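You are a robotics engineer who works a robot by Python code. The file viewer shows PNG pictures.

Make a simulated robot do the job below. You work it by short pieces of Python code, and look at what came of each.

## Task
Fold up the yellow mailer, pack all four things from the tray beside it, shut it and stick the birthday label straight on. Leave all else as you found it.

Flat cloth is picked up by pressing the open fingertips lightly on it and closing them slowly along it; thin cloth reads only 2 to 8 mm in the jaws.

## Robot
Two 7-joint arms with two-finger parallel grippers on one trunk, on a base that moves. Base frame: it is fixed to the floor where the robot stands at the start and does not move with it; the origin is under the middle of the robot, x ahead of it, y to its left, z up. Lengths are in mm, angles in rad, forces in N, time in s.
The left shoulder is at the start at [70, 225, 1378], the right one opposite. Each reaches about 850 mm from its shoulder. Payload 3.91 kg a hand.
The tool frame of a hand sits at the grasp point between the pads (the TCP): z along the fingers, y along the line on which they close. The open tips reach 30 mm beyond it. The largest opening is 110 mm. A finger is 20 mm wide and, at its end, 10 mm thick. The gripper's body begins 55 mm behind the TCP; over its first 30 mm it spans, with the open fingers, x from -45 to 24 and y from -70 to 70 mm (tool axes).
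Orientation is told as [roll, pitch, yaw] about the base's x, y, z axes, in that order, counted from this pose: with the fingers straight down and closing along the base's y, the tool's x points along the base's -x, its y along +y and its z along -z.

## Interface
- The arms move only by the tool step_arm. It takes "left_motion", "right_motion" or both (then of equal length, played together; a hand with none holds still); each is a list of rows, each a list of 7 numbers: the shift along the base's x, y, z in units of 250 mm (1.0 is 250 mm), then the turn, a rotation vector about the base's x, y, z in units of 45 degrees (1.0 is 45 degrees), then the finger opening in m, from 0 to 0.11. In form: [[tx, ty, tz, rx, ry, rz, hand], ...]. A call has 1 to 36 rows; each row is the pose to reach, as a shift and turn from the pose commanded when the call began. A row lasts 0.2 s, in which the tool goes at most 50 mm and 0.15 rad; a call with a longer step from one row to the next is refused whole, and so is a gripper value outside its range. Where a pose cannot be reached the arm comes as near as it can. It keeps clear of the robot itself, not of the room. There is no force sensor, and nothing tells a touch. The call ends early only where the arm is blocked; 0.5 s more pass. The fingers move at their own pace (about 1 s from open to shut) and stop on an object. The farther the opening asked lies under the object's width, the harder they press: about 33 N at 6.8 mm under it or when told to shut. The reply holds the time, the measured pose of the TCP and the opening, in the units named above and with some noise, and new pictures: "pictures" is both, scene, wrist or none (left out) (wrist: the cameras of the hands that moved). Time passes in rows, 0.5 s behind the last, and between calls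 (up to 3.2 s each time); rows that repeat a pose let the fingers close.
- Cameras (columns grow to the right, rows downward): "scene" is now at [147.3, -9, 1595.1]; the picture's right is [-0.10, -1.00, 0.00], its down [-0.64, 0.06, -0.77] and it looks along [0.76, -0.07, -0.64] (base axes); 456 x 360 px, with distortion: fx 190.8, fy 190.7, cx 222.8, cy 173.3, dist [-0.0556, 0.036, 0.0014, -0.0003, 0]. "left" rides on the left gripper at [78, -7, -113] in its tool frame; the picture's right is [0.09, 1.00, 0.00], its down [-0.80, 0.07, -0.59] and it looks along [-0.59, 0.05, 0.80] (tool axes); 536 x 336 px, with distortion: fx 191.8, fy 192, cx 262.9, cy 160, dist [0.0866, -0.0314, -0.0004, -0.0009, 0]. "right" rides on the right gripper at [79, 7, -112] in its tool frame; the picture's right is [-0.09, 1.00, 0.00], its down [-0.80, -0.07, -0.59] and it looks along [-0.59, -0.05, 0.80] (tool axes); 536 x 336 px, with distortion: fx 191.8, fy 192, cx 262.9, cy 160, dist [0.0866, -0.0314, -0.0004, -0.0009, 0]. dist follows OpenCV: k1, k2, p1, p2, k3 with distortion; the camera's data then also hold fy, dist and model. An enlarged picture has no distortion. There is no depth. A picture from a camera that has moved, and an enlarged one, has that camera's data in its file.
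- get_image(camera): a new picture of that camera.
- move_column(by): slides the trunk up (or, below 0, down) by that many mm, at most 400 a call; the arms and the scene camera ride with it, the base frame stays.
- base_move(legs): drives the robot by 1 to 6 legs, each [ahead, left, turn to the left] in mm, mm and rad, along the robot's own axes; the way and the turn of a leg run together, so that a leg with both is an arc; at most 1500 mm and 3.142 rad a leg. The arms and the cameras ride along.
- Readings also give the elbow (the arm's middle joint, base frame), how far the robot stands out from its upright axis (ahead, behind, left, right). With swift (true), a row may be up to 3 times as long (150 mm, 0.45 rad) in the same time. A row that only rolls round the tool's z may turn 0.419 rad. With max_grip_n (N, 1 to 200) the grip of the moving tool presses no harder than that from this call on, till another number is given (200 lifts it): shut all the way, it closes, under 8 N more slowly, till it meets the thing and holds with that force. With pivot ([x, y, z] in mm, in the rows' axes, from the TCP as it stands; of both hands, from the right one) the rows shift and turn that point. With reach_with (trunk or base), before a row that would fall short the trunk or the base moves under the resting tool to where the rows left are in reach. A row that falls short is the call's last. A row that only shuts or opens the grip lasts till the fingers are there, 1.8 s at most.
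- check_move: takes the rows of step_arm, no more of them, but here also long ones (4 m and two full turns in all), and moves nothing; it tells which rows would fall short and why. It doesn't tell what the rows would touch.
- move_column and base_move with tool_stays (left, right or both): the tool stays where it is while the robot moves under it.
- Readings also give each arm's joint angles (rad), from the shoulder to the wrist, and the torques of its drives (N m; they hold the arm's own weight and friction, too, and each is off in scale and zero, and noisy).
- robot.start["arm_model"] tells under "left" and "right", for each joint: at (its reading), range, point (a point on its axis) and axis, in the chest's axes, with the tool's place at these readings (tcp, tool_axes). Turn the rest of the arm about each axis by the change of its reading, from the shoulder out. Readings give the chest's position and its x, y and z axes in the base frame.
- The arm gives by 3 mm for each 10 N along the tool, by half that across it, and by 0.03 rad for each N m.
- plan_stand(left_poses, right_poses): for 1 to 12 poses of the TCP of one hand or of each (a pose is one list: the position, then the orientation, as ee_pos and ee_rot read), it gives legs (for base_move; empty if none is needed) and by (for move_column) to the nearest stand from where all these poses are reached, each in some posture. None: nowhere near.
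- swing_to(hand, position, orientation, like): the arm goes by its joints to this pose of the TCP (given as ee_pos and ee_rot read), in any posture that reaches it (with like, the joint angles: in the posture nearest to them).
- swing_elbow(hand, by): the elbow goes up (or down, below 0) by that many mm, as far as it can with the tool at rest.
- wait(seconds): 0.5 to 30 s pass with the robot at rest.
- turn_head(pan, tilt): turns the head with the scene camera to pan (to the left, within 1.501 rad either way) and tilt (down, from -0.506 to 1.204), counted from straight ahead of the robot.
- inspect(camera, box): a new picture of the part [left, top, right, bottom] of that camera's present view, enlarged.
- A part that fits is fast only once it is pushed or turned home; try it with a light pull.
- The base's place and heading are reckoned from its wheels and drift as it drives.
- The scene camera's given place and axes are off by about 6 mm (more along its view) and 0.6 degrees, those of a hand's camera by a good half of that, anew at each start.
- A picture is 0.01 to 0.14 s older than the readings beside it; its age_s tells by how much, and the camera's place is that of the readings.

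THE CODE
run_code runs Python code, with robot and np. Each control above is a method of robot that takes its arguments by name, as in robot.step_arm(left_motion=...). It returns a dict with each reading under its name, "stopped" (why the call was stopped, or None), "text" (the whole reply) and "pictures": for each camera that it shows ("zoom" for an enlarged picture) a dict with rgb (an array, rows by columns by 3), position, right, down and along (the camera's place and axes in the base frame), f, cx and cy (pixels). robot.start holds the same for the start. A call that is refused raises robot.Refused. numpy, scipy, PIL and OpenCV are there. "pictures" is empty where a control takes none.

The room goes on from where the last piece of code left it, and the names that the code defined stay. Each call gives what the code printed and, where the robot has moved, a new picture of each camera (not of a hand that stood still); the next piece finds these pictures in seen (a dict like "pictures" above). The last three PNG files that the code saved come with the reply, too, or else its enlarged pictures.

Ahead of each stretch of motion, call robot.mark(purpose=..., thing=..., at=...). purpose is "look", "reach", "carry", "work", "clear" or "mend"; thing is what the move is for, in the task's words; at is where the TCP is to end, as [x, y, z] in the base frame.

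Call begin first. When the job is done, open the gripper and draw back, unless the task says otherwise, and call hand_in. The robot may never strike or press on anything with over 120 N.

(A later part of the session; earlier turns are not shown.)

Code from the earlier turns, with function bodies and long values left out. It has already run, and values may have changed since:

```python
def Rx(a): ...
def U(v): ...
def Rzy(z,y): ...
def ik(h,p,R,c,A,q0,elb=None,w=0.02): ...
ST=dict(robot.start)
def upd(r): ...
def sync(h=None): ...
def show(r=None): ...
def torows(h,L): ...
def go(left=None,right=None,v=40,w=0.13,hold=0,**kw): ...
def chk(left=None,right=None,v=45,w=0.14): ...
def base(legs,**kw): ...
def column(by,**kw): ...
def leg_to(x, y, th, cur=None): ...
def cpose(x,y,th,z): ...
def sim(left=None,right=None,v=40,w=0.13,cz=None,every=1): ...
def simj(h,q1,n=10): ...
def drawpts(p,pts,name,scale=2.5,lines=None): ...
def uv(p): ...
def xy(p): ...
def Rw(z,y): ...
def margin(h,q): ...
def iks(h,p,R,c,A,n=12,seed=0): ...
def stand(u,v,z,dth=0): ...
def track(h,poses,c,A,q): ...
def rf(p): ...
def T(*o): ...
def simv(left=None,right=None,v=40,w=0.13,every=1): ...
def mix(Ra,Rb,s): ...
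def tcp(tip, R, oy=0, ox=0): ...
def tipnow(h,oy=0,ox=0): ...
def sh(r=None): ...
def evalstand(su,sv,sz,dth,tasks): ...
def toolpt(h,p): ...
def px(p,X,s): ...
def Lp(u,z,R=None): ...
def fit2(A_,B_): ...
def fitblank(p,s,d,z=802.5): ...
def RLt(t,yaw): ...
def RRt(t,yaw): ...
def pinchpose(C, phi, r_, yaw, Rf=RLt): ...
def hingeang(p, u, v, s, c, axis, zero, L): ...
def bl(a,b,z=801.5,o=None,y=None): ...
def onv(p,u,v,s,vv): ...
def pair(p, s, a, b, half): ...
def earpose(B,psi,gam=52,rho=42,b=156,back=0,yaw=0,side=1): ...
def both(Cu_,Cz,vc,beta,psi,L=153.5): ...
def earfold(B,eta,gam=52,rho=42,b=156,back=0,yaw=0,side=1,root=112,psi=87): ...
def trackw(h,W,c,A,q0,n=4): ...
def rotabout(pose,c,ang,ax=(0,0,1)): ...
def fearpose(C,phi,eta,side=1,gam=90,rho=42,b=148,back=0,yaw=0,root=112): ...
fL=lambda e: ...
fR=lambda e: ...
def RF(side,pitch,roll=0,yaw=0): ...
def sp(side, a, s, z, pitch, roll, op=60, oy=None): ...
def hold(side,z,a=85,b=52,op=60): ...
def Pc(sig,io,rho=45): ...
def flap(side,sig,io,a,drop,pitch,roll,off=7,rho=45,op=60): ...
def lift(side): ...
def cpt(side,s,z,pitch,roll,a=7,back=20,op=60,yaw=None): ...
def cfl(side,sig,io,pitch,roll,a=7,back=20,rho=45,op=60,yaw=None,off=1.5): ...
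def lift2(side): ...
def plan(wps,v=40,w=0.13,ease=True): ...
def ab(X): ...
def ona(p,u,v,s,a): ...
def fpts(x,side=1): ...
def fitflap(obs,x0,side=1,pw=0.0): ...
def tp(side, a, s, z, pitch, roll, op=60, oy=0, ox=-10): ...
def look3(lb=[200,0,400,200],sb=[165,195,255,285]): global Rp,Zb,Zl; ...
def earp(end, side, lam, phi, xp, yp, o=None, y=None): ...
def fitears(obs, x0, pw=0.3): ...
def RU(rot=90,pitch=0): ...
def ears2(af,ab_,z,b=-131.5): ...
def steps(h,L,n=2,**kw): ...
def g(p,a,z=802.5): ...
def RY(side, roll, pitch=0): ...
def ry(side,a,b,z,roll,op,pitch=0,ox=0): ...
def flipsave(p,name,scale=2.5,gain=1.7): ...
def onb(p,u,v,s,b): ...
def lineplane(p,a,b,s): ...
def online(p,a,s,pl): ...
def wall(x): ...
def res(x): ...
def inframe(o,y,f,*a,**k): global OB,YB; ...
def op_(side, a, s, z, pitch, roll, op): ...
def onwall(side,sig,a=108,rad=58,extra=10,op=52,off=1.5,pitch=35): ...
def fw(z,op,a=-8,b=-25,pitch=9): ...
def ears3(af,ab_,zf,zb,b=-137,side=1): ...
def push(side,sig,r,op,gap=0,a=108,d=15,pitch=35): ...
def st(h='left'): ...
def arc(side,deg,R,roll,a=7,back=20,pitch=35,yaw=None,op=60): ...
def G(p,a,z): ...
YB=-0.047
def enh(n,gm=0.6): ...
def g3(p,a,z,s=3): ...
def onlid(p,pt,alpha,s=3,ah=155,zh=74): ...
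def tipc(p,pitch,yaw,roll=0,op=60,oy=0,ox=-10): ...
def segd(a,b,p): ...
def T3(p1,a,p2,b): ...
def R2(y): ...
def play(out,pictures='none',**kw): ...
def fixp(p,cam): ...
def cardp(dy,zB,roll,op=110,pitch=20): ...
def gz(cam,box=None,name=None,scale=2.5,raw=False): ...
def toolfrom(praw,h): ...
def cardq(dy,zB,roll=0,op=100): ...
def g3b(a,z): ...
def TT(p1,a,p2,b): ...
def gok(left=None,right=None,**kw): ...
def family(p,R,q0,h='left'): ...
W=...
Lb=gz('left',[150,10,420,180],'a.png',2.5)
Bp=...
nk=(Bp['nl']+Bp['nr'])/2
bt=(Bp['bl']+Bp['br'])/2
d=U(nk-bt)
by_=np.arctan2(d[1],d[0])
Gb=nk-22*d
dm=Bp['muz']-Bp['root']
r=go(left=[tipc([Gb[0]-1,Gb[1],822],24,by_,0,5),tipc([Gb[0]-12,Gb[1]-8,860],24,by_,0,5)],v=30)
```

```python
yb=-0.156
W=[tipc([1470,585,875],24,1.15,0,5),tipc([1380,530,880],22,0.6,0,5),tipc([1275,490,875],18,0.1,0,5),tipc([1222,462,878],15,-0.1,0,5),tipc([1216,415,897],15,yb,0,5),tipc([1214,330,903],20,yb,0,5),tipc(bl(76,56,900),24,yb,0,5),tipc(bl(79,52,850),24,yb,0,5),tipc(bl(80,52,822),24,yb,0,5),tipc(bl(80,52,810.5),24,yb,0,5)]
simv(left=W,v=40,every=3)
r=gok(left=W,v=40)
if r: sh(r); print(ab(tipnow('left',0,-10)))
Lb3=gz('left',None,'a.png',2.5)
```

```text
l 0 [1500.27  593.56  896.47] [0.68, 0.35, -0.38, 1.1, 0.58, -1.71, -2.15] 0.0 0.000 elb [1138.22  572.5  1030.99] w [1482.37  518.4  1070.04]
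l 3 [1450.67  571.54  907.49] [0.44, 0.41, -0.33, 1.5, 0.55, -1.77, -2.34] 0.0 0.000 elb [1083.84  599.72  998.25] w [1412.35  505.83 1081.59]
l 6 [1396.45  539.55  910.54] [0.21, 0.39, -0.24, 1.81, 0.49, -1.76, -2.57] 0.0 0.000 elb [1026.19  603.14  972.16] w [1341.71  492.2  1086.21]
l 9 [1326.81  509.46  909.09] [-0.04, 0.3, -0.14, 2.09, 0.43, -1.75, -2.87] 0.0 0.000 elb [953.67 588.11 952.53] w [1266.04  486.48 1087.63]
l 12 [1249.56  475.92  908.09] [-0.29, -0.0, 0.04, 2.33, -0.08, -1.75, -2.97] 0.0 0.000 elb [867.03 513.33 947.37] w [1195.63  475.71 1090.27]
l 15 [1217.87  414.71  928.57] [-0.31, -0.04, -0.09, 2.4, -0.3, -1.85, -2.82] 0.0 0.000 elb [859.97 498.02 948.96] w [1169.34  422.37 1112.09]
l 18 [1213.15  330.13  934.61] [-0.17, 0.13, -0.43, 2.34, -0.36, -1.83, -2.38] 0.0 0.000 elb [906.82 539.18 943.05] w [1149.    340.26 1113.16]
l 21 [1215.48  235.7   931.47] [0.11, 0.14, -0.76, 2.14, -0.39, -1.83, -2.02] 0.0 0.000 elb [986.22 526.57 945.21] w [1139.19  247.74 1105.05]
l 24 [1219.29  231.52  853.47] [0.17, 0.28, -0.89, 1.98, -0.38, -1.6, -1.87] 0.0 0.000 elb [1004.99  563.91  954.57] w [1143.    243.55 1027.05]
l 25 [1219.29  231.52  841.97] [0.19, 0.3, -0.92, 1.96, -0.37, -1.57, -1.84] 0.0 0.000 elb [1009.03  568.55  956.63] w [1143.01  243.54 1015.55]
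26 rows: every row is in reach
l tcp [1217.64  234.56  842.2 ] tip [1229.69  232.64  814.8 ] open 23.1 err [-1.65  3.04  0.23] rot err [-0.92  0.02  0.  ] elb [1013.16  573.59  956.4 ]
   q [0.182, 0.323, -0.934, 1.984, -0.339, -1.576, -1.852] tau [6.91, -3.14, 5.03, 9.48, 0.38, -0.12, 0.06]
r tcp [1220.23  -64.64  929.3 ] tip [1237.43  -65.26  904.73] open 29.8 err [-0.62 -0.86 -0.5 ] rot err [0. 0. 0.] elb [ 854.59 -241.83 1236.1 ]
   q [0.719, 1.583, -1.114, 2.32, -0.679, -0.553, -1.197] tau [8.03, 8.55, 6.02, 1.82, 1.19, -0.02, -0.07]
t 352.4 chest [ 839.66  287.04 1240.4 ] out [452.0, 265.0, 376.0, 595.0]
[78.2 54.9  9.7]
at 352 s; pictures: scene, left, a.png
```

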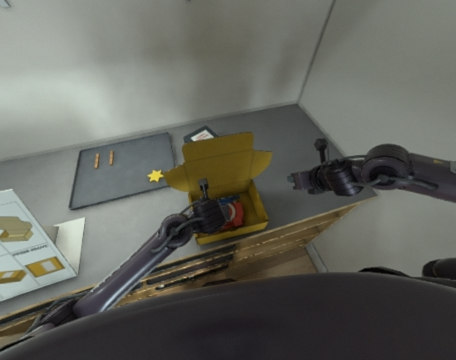

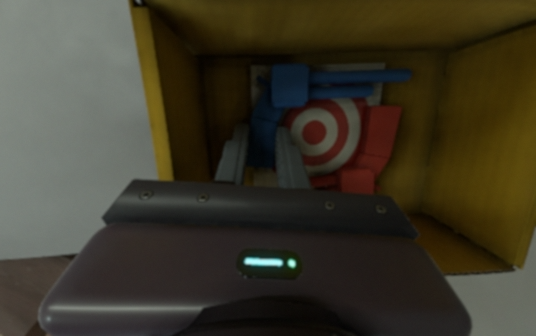

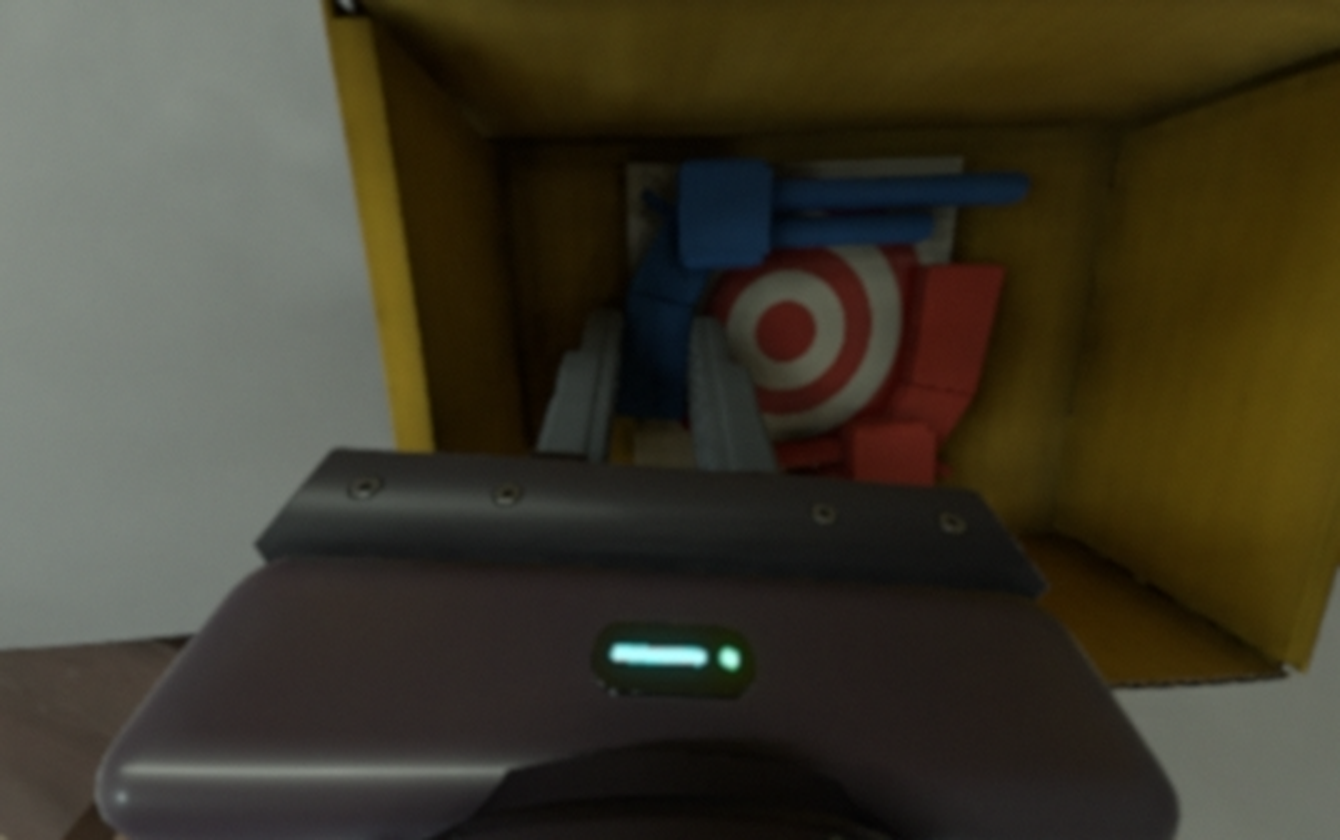

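```python
robot.mark(purpose='clear',thing='blue revolver',at=list(tipc(bl(78,56,895),22,yb,0,42)[0]))
r=steps('left',[tipc(bl(80,52,810.5),24,yb,0,42)],n=1); print(ST['left_opening'])
sy_=0.2; SC=np.array([1454.5,400.7]); se=np.array([np.cos(sy_),np.sin(sy_)]); Gs=SC-9*se
W=[tipc(bl(79,53,840),24,yb,0,42),tipc(bl(78,62,893),22,yb,0,42),tipc([1220,340,900],19,-0.08,0,68),tipc([1235,430,890],16,0.0,0,68),tipc([1320,455,875],15,0.1,0,68),tipc([1410,430,860],15,0.18,0,68),tipc([Gs[0],Gs[1],842],16,sy_,0,68)]
robot.mark(purpose='reach',thing='yellow star',at=list(tipc([*Gs,805],16,sy_)[0]))
simv(left=W,v=45,every=3)
r=gok(left=W,v=45)
if r: sh(r)
```

```text
42.1
l 0 [1218.33  232.56  871.47] [0.15, 0.26, -0.86, 2.02, -0.35, -1.65, -1.93] 0.0 0.000 elb [997.5  557.68 952.99] w [1142.09  244.59 1045.08]
l 3 [1219.13  274.29  926.91] [0.01, 0.16, -0.63, 2.19, -0.33, -1.83, -2.18] 0.0 0.000 elb [956.16 535.23 943.23] w [1151.73  283.28 1104.32]
l 6 [1225.24  370.02  928.28] [-0.21, 0.12, -0.3, 2.34, -0.28, -1.83, -2.48] 0.0 0.000 elb [893.99 537.79 944.9 ] w [1166.71  373.29 1109.  ]
l 9 [1264.86  438.4   916.58] [-0.18, 0.01, -0.04, 2.26, -0.22, -1.82, -2.73] 0.0 0.000 elb [898.85 508.14 942.25] w [1213.67  436.79 1099.55]
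l 12 [1351.88  446.91  901.57] [0.09, 0.03, -0.01, 1.94, -0.18, -1.78, -2.7] 0.0 0.000 elb [978.73 504.9  944.11] w [1303.2   440.77 1085.11]
l 15 [1429.43  414.76  882.58] [0.33, 0.06, -0.12, 1.6, -0.13, -1.67, -2.58] 0.0 0.000 elb [1048.47  503.18  964.01] w [1379.68  405.23 1065.69]
l 16 [1447.    399.18  873.59] [0.38, 0.06, -0.17, 1.5, -0.11, -1.62, -2.55] 0.0 0.000 elb [1064.02  500.27  971.09] w [1395.78  388.84 1056.26]
17 rows: every row is in reach
l tcp [1447.92  401.76  874.4 ] tip [1456.02  403.53  845.57] open 68.0 err [0.92 2.58 0.81] rot err [3.92 0.03 1.7 ] elb [1058.87  503.91  966.9 ]
   q [0.368, 0.066, -0.164, 1.532, -0.159, -1.637, -2.506] tau [13.06, -1.56, 3.13, 9.86, 0.17, 0.19, 0.04]
r tcp [1220.42  -64.53  929.2 ] tip [1237.62  -65.14  904.63] open 29.8 err [-0.43 -0.74 -0.6 ] rot err [0. 0. 0.] elb [ 852.86 -243.7  1234.  ]
   q [0.717, 1.587, -1.115, 2.323, -0.674, -0.555, -1.199] tau [8.12, 8.68, 5.7, 1.56, 1.15, -0.02, -0.05]
t 357.0 chest [ 842.49  286.81 1240.2 ] out [652.0, 265.0, 296.0, 595.0]
at 357 s; pictures: scene, left
```

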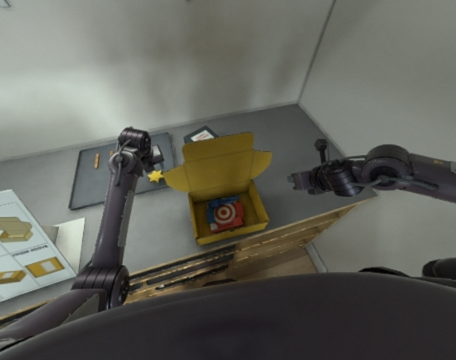

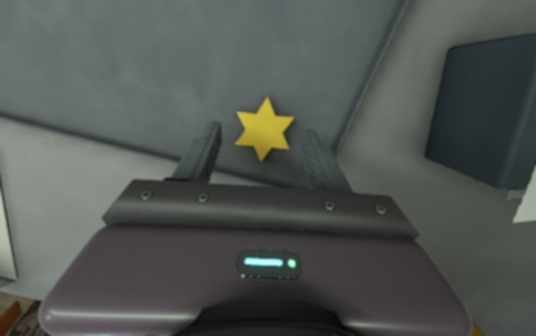

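```python
Ls=gz('left',[175,55,355,185],'a.png',2.5)
Sb4=gz('scene',[155,125,285,245],'c.png',3)
```

```text
at 357 s; pictures: a.png, c.png
```

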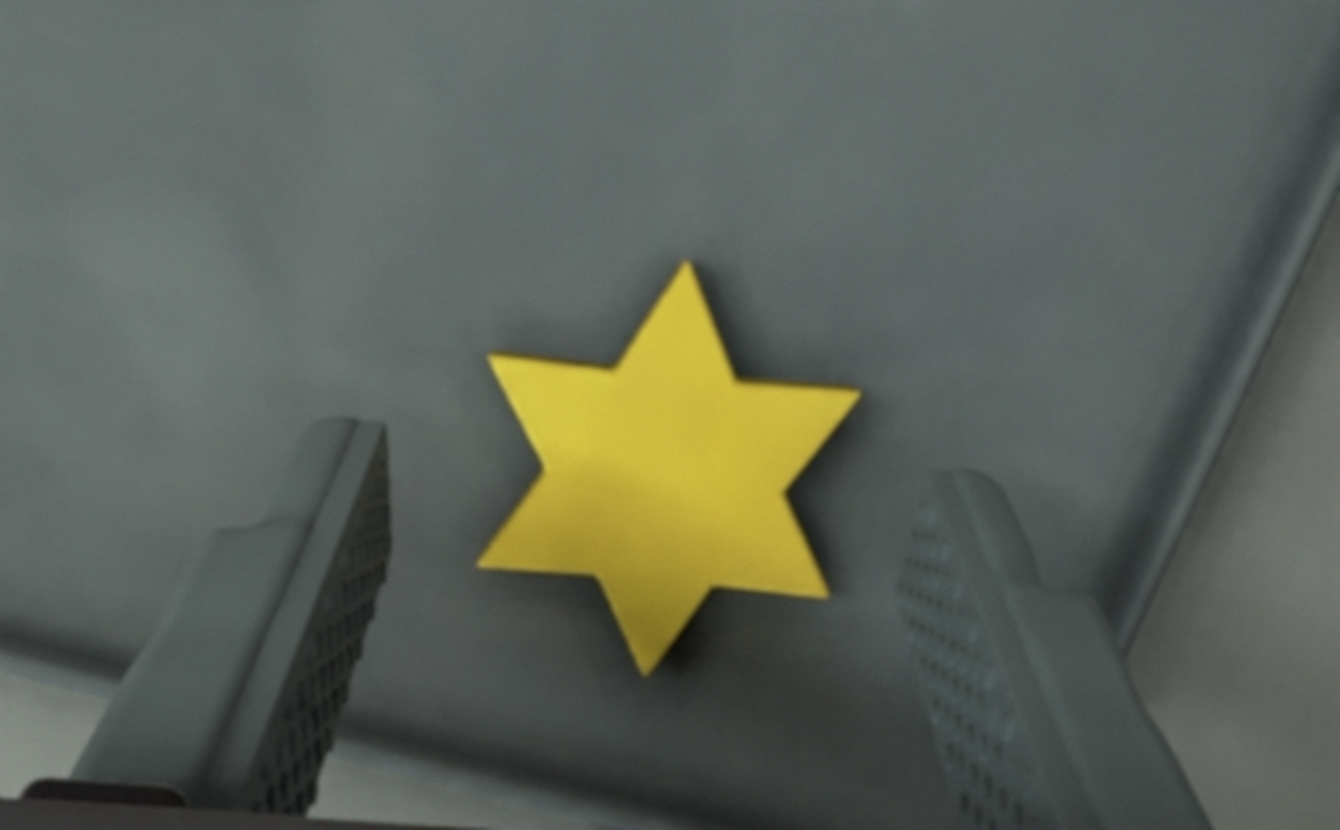

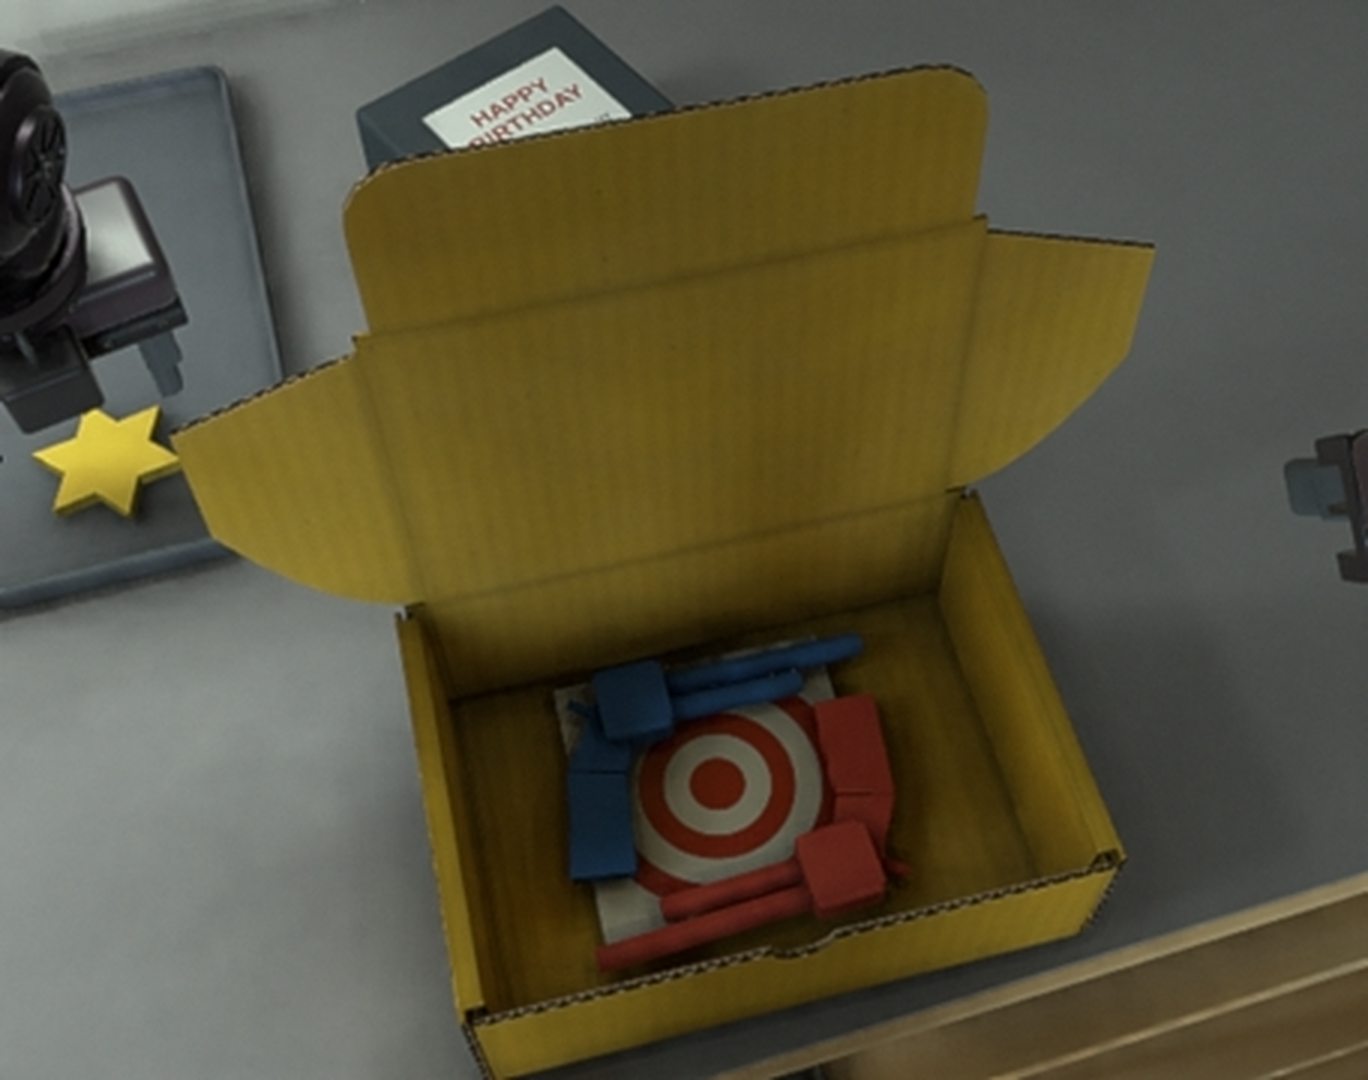

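```python
S_=np.array([g(Ls,a,811) for a in [(687,260),(862,392),(830,597),(646,677),(478,568),(489,354)]]); SC=S_.mean(0)[:2]; d=S_[0]-S_[3]; sy_=np.arctan2(d[1],d[0]); print(SC,sy_)
c0=ab(g3(Sb4,(718,783),808.5)); print('card c',c0,[ (ab(g3(Sb4,a,817))-c0).tolist() for a in [(740,700),(750,872),(632,810),(830,760),(672,738),(798,840)]])
se=np.array([np.cos(sy_),np.sin(sy_)]); Gs=SC-9*se+np.array([-0.5,-2])
r=go(left=[tipc([*Gs,820],16,sy_,0,68),tipc([*Gs,805],16,sy_,0,68)],v=25); print(tipnow('left',0,-10),ST['left_joint torques'])
r=steps('left',[tipc([*Gs,805],16,sy_,0,20)],n=1,max_grip_n=15); print(ST['left_opening'])
robot.mark(purpose='carry',thing='yellow star',at=list(tipc(bl(72,0,811),16,YB)[0]))
r=go(left=[tipc([*Gs,820],16,sy_,0,20),tipc([Gs[0]-15,Gs[1]+15,855],16,sy_,0,20)],v=30); sh(r)
Ls2=gz('left',[175,55,355,185],'a.png',2.5)
```

```text
[1454.06  400.06] 0.1920518937619291
card c [90.   1.4  7.5] [[29.099999999999994, -16.099999999999998, 8.5], [-41.4, -2.4, 8.5], [-6.700000000000003, 35.9, 8.5], [-4.400000000000006, -44.199999999999996, 8.5], [19.200000000000003, 14.2, 8.5], [-33.4, -23.4, 8.5]]
[1444.39  397.05  805.51] [12.88, -0.7, 3.44, 9.67, 0.16, 0.12, 0.07]
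50.4
l tcp [1429.02  411.41  886.2 ] tip [1437.13  412.98  857.36] open 50.1 err [-2.03 -0.19 -0.39] rot err [-0.99  0.06  3.27] elb [1046.98  502.28  960.  ]
   q [0.311, 0.058, -0.115, 1.641, -0.208, -1.688, -2.508] tau [12.98, -0.45, 2.83, 9.59, 0.25, -0.01, 0.11]
r tcp [1220.33  -64.63  929.2 ] tip [1237.53  -65.25  904.63] open 29.8 err [-0.52 -0.85 -0.6 ] rot err [0. 0. 0.] elb [ 852.86 -243.7  1234.  ]
   q [0.717, 1.587, -1.115, 2.321, -0.674, -0.553, -1.199] tau [8.29, 7.5, 6.22, 1.51, 1.16, 0.01, -0.03]
t 360.3 chest [ 841.87  288.06 1238.5 ] out [632.0, 265.0, 291.0, 595.0]
at 360 s; pictures: scene, left, a.png
```

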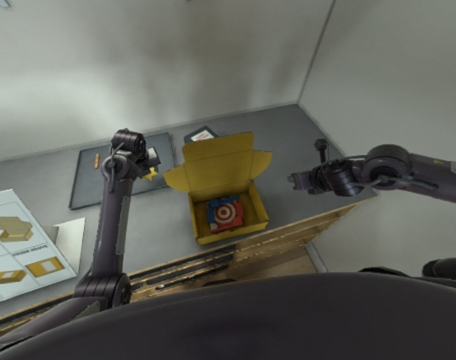

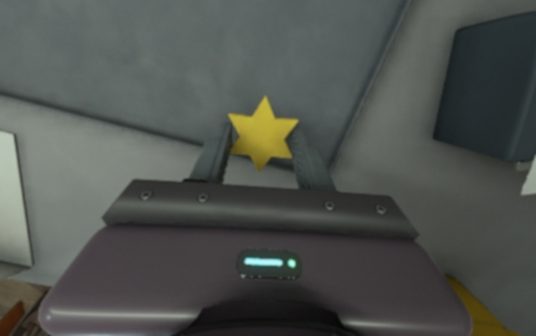

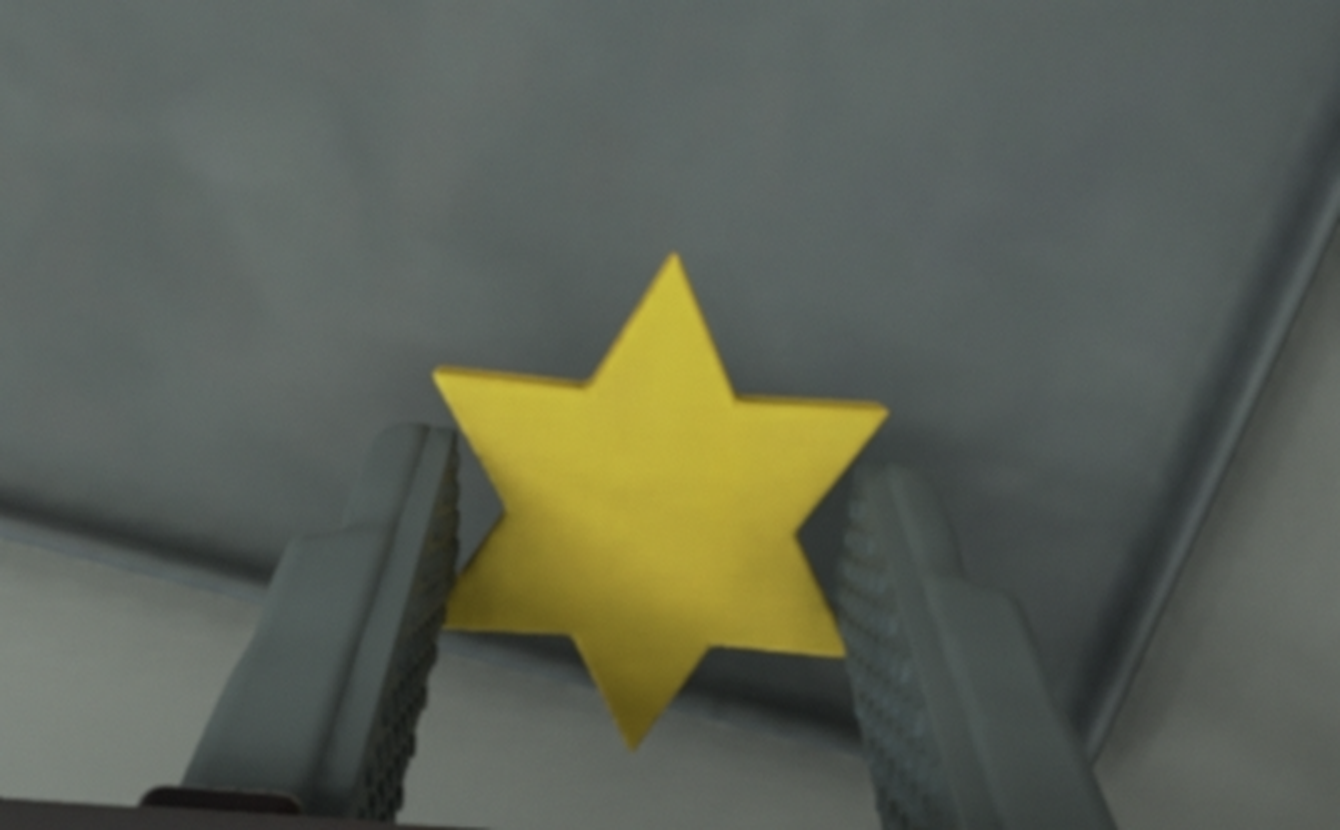

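```python
W=[tipc([1400,440,870],15,0.16,0,20),tipc([1320,457,878],15,0.1,0,20),tipc([1232,432,890],16,0.0,0,20),tipc([1214,340,900],17,YB,0,20),tipc(bl(70,25,898),17,YB,0,20),tipc(bl(71,-5,870),17,YB,0,20),tipc(bl(72,-6,830),16,YB,0,20),tipc(bl(72,-6,818),16,YB,0,20),tipc(bl(72,-6,811),16,YB,0,20)]
r=gok(left=W,v=42)
if r: sh(r); print(ab(tipnow('left',0,-10)))
Ls3=gz('left',[130,20,400,190],'a.png',2.5); enh('a.png',0.8)
```

```text
18 rows: every row is in reach
l tcp [1212.03  172.25  849.3 ] tip [1220.56  171.72  820.54] open 47.1 err [-0.92 -1.17  6.71] rot err [-4.3  -9.55 -1.71] elb [1010.76  496.52  947.  ]
   q [0.206, 0.052, -0.909, 1.794, -0.305, -1.723, -1.848] tau [3.16, -4.07, 2.5, 4.97, 0.14, -0.35, 0.08]
r tcp [1219.82  -63.48  929.7 ] tip [1237.02  -64.09  905.13] open 29.8 err [-1.03  0.3  -0.1 ] rot err [0. 0. 0.] elb [ 855.03 -240.08 1234.7 ]
   q [0.719, 1.58, -1.114, 2.318, -0.679, -0.555, -1.197] tau [8.95, 7.65, 6.33, 1.46, 1.12, 0.06, -0.05]
t 364.9 chest [ 839.3   287.61 1240.1 ] out [452.0, 265.0, 294.0, 595.0]
[71.4 -7.3 16.7]
at 366 s; pictures: scene, left, a.png
```

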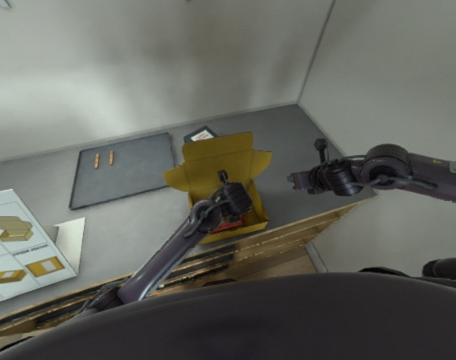

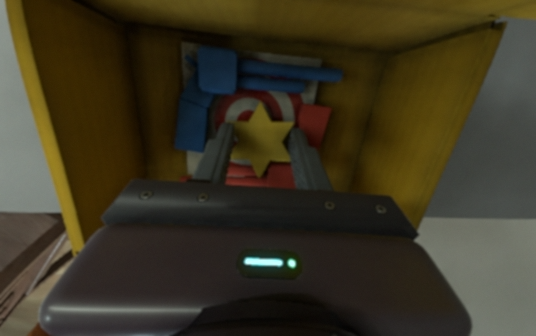

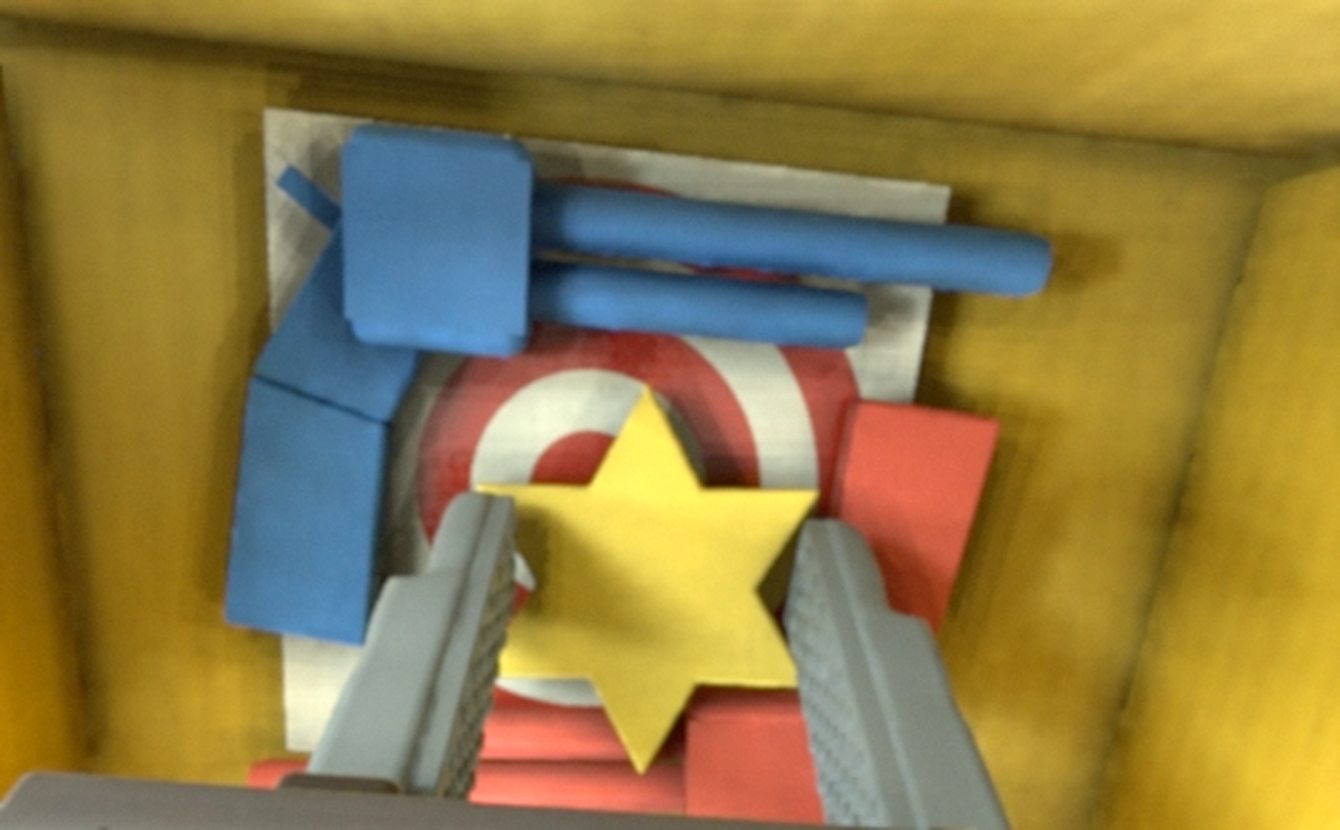

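```python
r=steps('left',[tipc(bl(74,-4,819),16,YB,0,20),tipc(bl(83,1,818),16,YB,0,20),tipc(bl(83,1,812),16,YB,0,20)],n=1); print(ab(tipnow('left',0,-10)),ST['left_opening'],ST['left_joint torques'])
robot.mark(purpose='clear',thing='yellow star',at=list(tipc(bl(75,5,895),18,YB,0,60)[0]))
r=steps('left',[tipc(bl(83,1,812),16,YB,0,60)],n=1); print(ST['left_opening'])
r=go(left=[tipc(bl(80,1,840),17,YB,0,60),tipc(bl(74,12,897),19,YB,0,60)],v=40); sh(r)
Ls3=gz('left',None,'a.png',2.5); enh('a.png',0.8)
```

```text
[81.3  0.6 17.4] 31.0 [4.79, -4.01, 2.68, 5.2, 0.22, -0.16, 0.1]
59.3
l tcp [1212.89  191.62  928.8 ] tip [1222.66  191.23  900.44] open 60.0 err [-1.24  0.24  0.18] rot err [ 2.81 -0.52 -0.62] elb [1011.92  487.49  949.2 ]
   q [0.206, 0.017, -0.848, 1.986, -0.298, -1.925, -1.934] tau [7.97, -7.13, 3.33, 8.59, 0.21, -0.13, 0.1]
r tcp [1220.22  -63.44  929.9 ] tip [1237.42  -64.05  905.33] open 29.8 err [-0.64  0.34  0.1 ] rot err [0. 0. 0.] elb [ 854.69 -240.71 1234.2 ]
   q [0.719, 1.581, -1.114, 2.321, -0.681, -0.555, -1.196] tau [7.77, 8.2, 5.98, 1.33, 1.16, -0.07, -0.09]
t 371.5 chest [ 840.55  288.23 1238.9 ] out [452.0, 265.0, 290.0, 595.0]
at 371 s; pictures: scene, left, a.png
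```

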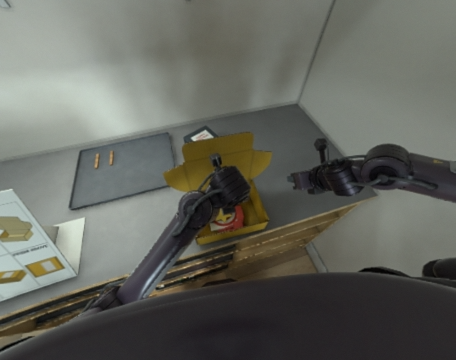

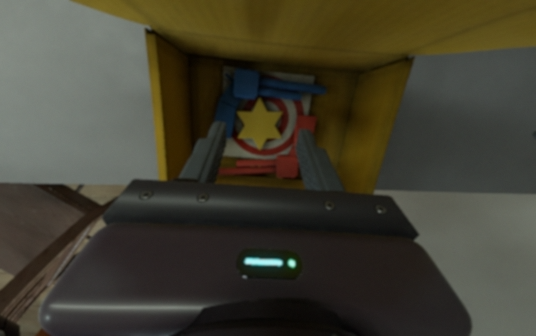

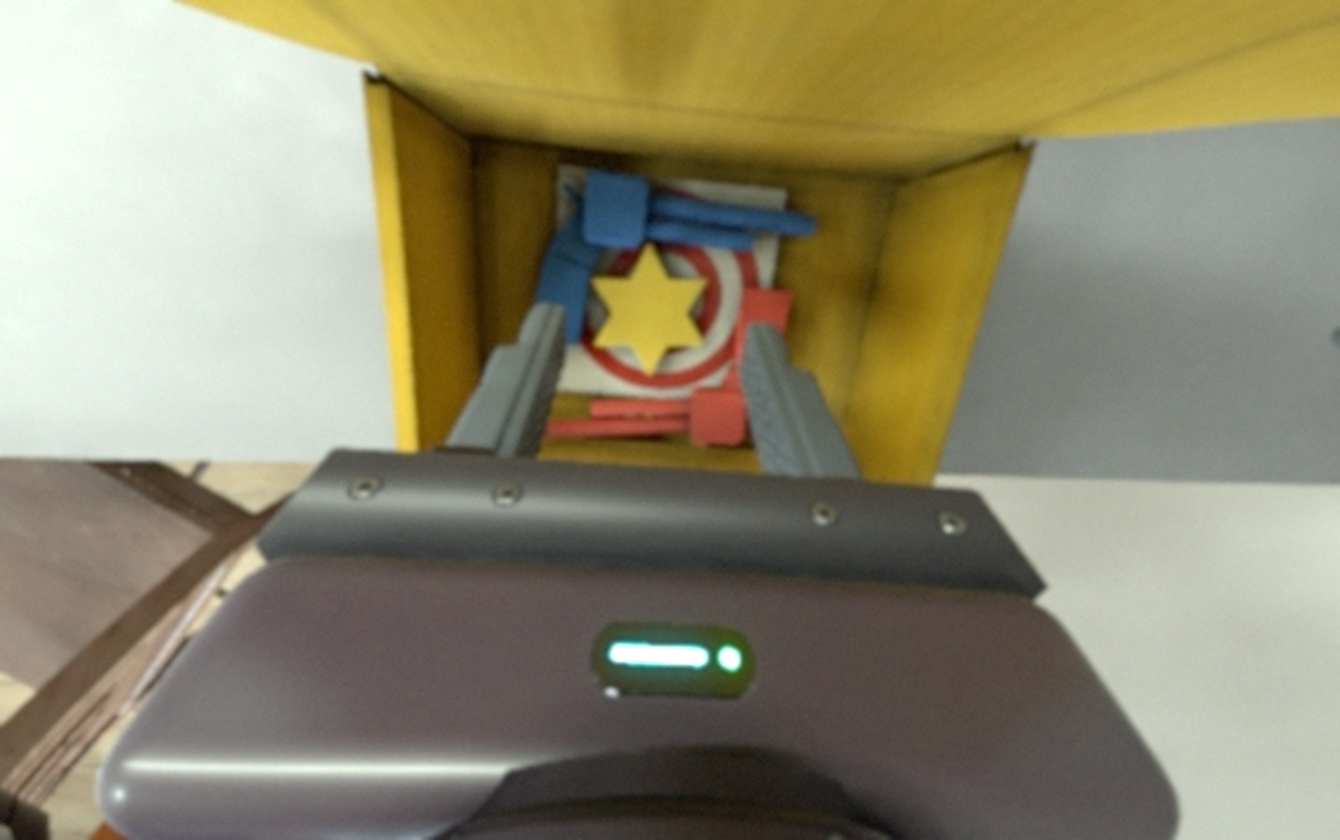

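```python
Ls4=gz('left',[185,50,365,195],'a.png',2.5); enh('a.png',0.8)
Sb5=gz('scene',[190,185,275,248],'c.png',3); enh('c.png',0.8)
```

```text
at 371 s; pictures: a.png, c.png
```

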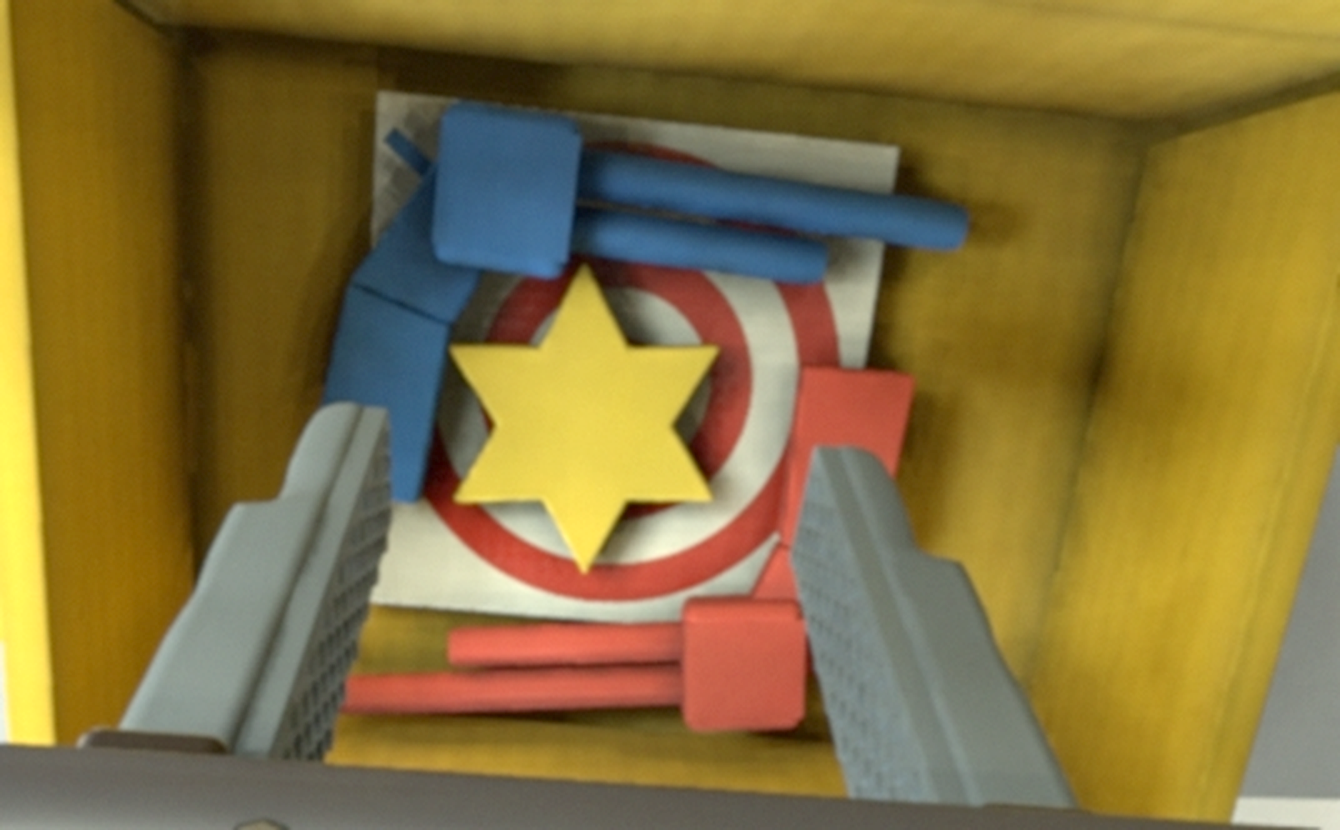

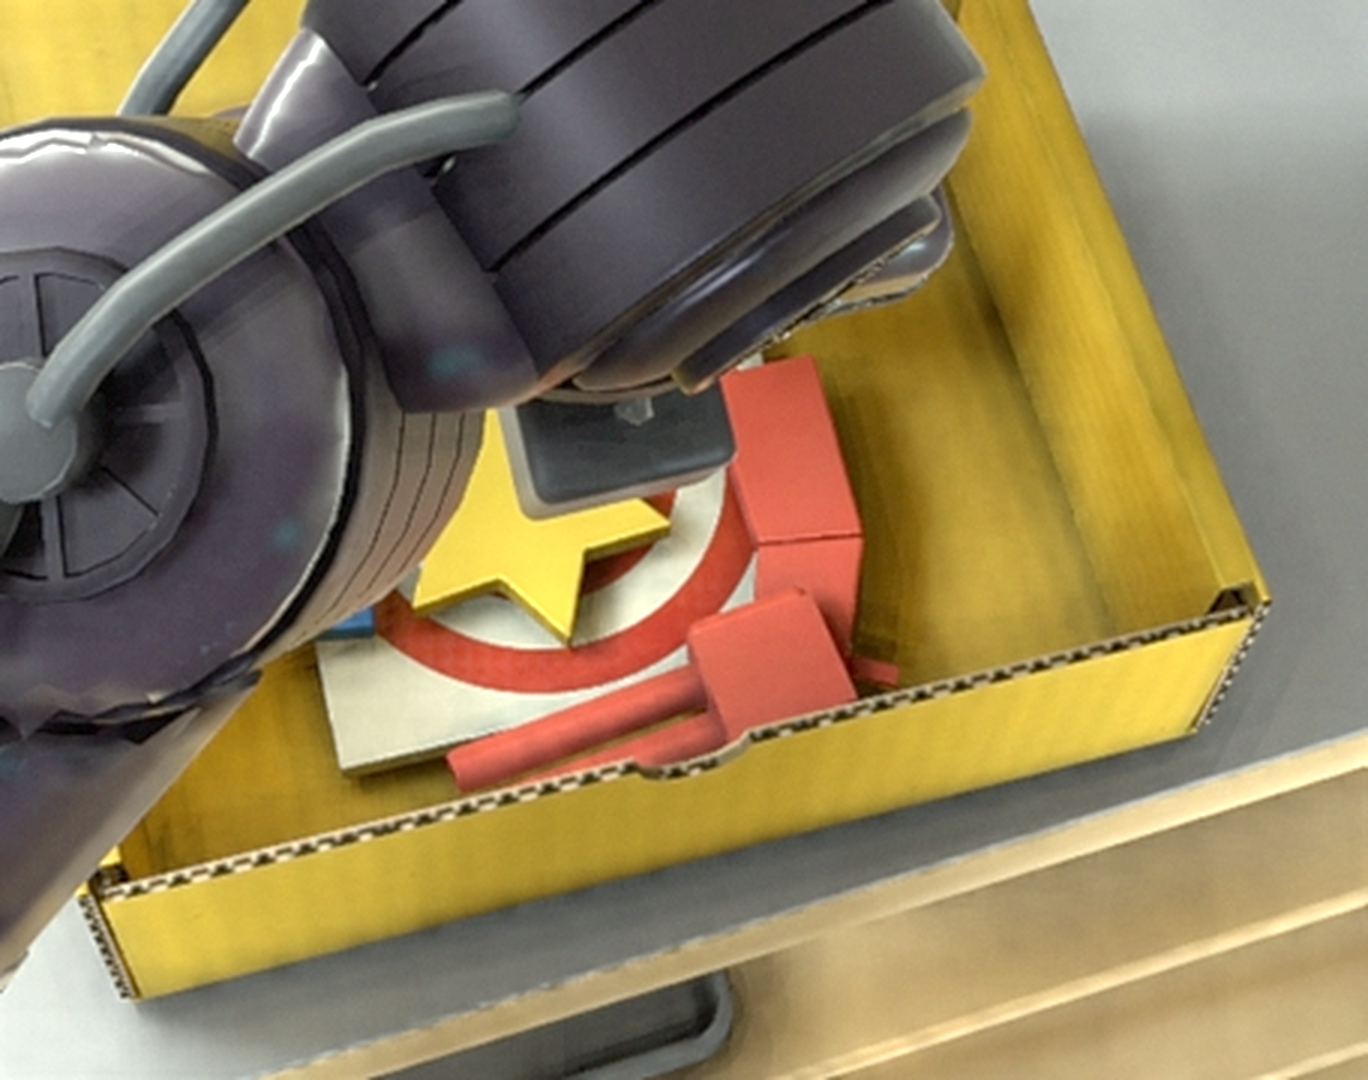

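```python
for n,a,z in [('foot',(400,720),802.5),('foot',(820,742),802.5),('barrelL',(350,712),809),('barrelR',(680,705),810),('cyl',(745,731),817),('cyl',(745,731),821),('card nl',(372,602),808.5),('card fl',(377,92),808.5),('card fr',(898,146),808.5),('back foot',(600,66),802.5),('butt',(803,366),815),('butt',(913,375),815),('neck',(778,537),814),('star',(585,420),814),('bluecyl',(510,105),823),('cylfar',(745,600),819)]:
    print(n,ab(g(Ls4,a,z)))
print(TT(Ls4,(913,375),Sb5,(812,356)),TT(Ls4,(803,366),Sb5,(720,373)),TT(Ls4,(449,645),Sb5,(447,768)),TT(Ls4,(685,603),Sb5,(690,632)),TT(Ls4,(585,572),Sb5,(570,640)))
```

```text
foot [ 3.5 51.9  1.5]
foot [  5.3 -53.1   1.5]
barrelL [ 7.4 63.   8. ]
barrelR [ 15.5 -15.9   9. ]
cyl [ 12.7 -31.   16. ]
cyl [ 14.4 -30.2  20. ]
card nl [35.2 58.4  7.5]
card fl [143.9  59.9   7.5]
card fr [143.1 -48.5   7.5]
back foot [153.7  14.9   1.5]
butt [ 97.2 -33.5  14. ]
butt [ 97.3 -57.6  14. ]
neck [ 59.2 -33.2  13. ]
star [81.8 12.4 13. ]
bluecyl [142.   31.9  22. ]
cylfar [ 45.2 -26.7  18. ]
([1234.8, 117.9, 815.2], [2.9, 2.9]) ([1235.7, 141.0, 817.8], [4.4, 4.4]) ([1169.3, 219.4, 814.2], [1.7, 1.7]) ([1181.8, 164.2, 816.6], [3.1, 3.1]) ([1187.9, 188.0, 815.1], [2.3, 2.3])
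at 371 s; pictures: none, as the robot has not moved
```

```python
y1=YB-0.05; y2=YB-0.13
W=[tipc(bl(64,-40,880),15,y1,0,36),tipc(bl(62,-45,835),14,y1,0,36),tipc(bl(62,-45,820),14,y1,0,36),tipc(bl(62,-45,810),14,y1,0,36)]
robot.mark(purpose='mend',thing='red revolver',at=list(W[-1][0]))
r=gok(left=W,v=35); print(ab(tipnow('left',0,-10)),ST['left_joint torques'])
Ls4=gz('left',[130,20,400,190],'b.png',2.5); enh('b.png',0.8)
```

```text
6 rows: every row is in reach
[ 61.2 -43.3  14.6] [4.38, -5.31, 2.14, 4.58, 0.28, 0.6, 0.2]
at 373 s; pictures: scene, left, b.png
```

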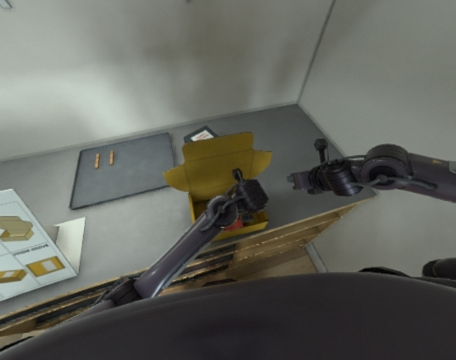

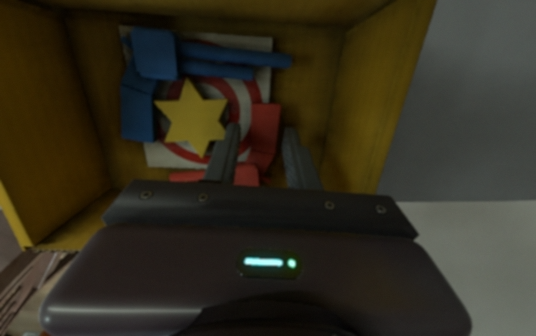

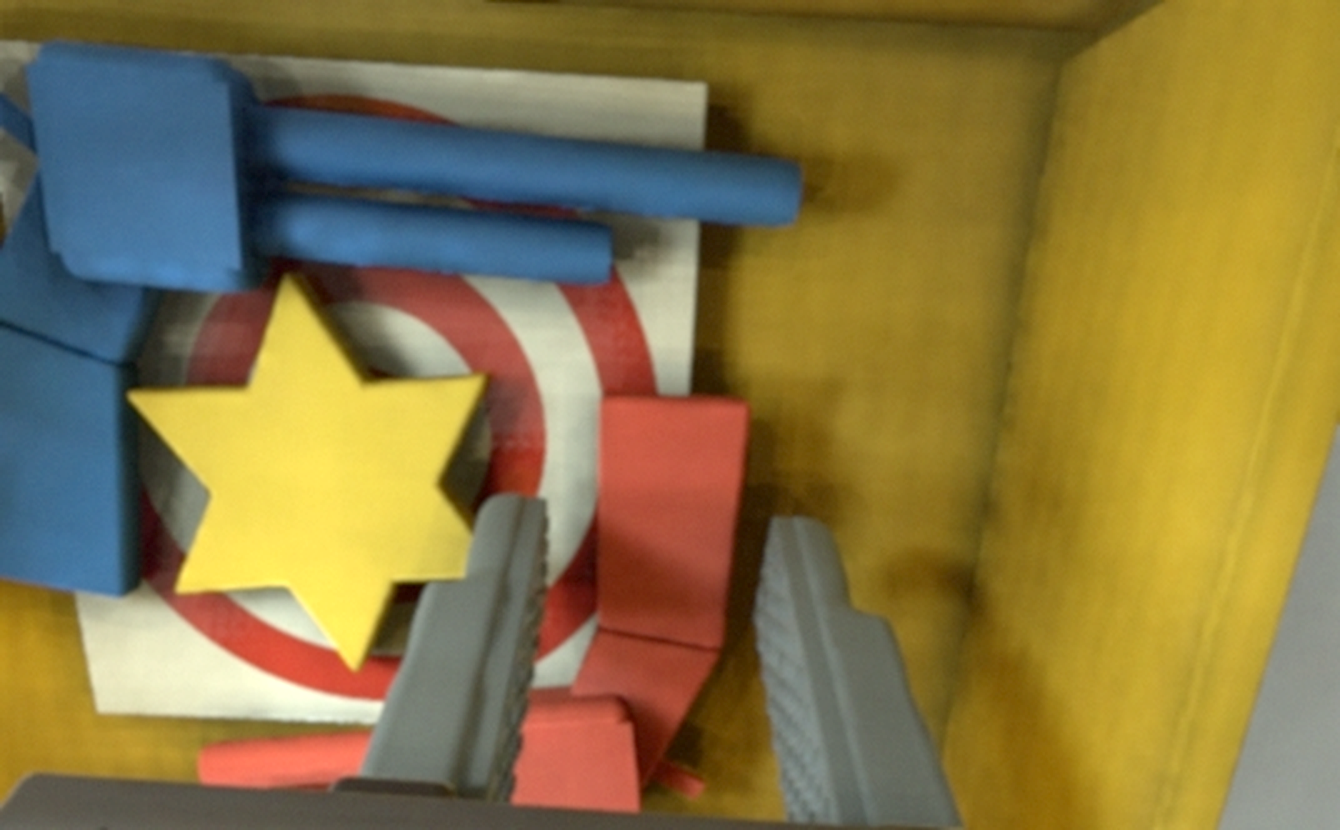

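```python
r=steps('left',[tipc(bl(62,-47,816),14,y1,0,29),tipc(bl(62,-47.5,816),14,y1,0,29),tipc(bl(62,-47.5,809.5),14,y1,0,29)],n=1); print(ab(tipnow('left',0,-10)),ST['left_opening'],ST['left_joint torques'])
Ls4=gz('left',[130,20,400,190],'b.png',2.5); enh('b.png',0.8)
```

```text
[ 61.3 -46.3   7.9] 29.2 [7.34, -8.53, 3.65, 9.32, 0.22, -0.02, 0.05]
at 375 s; pictures: scene, left, b.png
```

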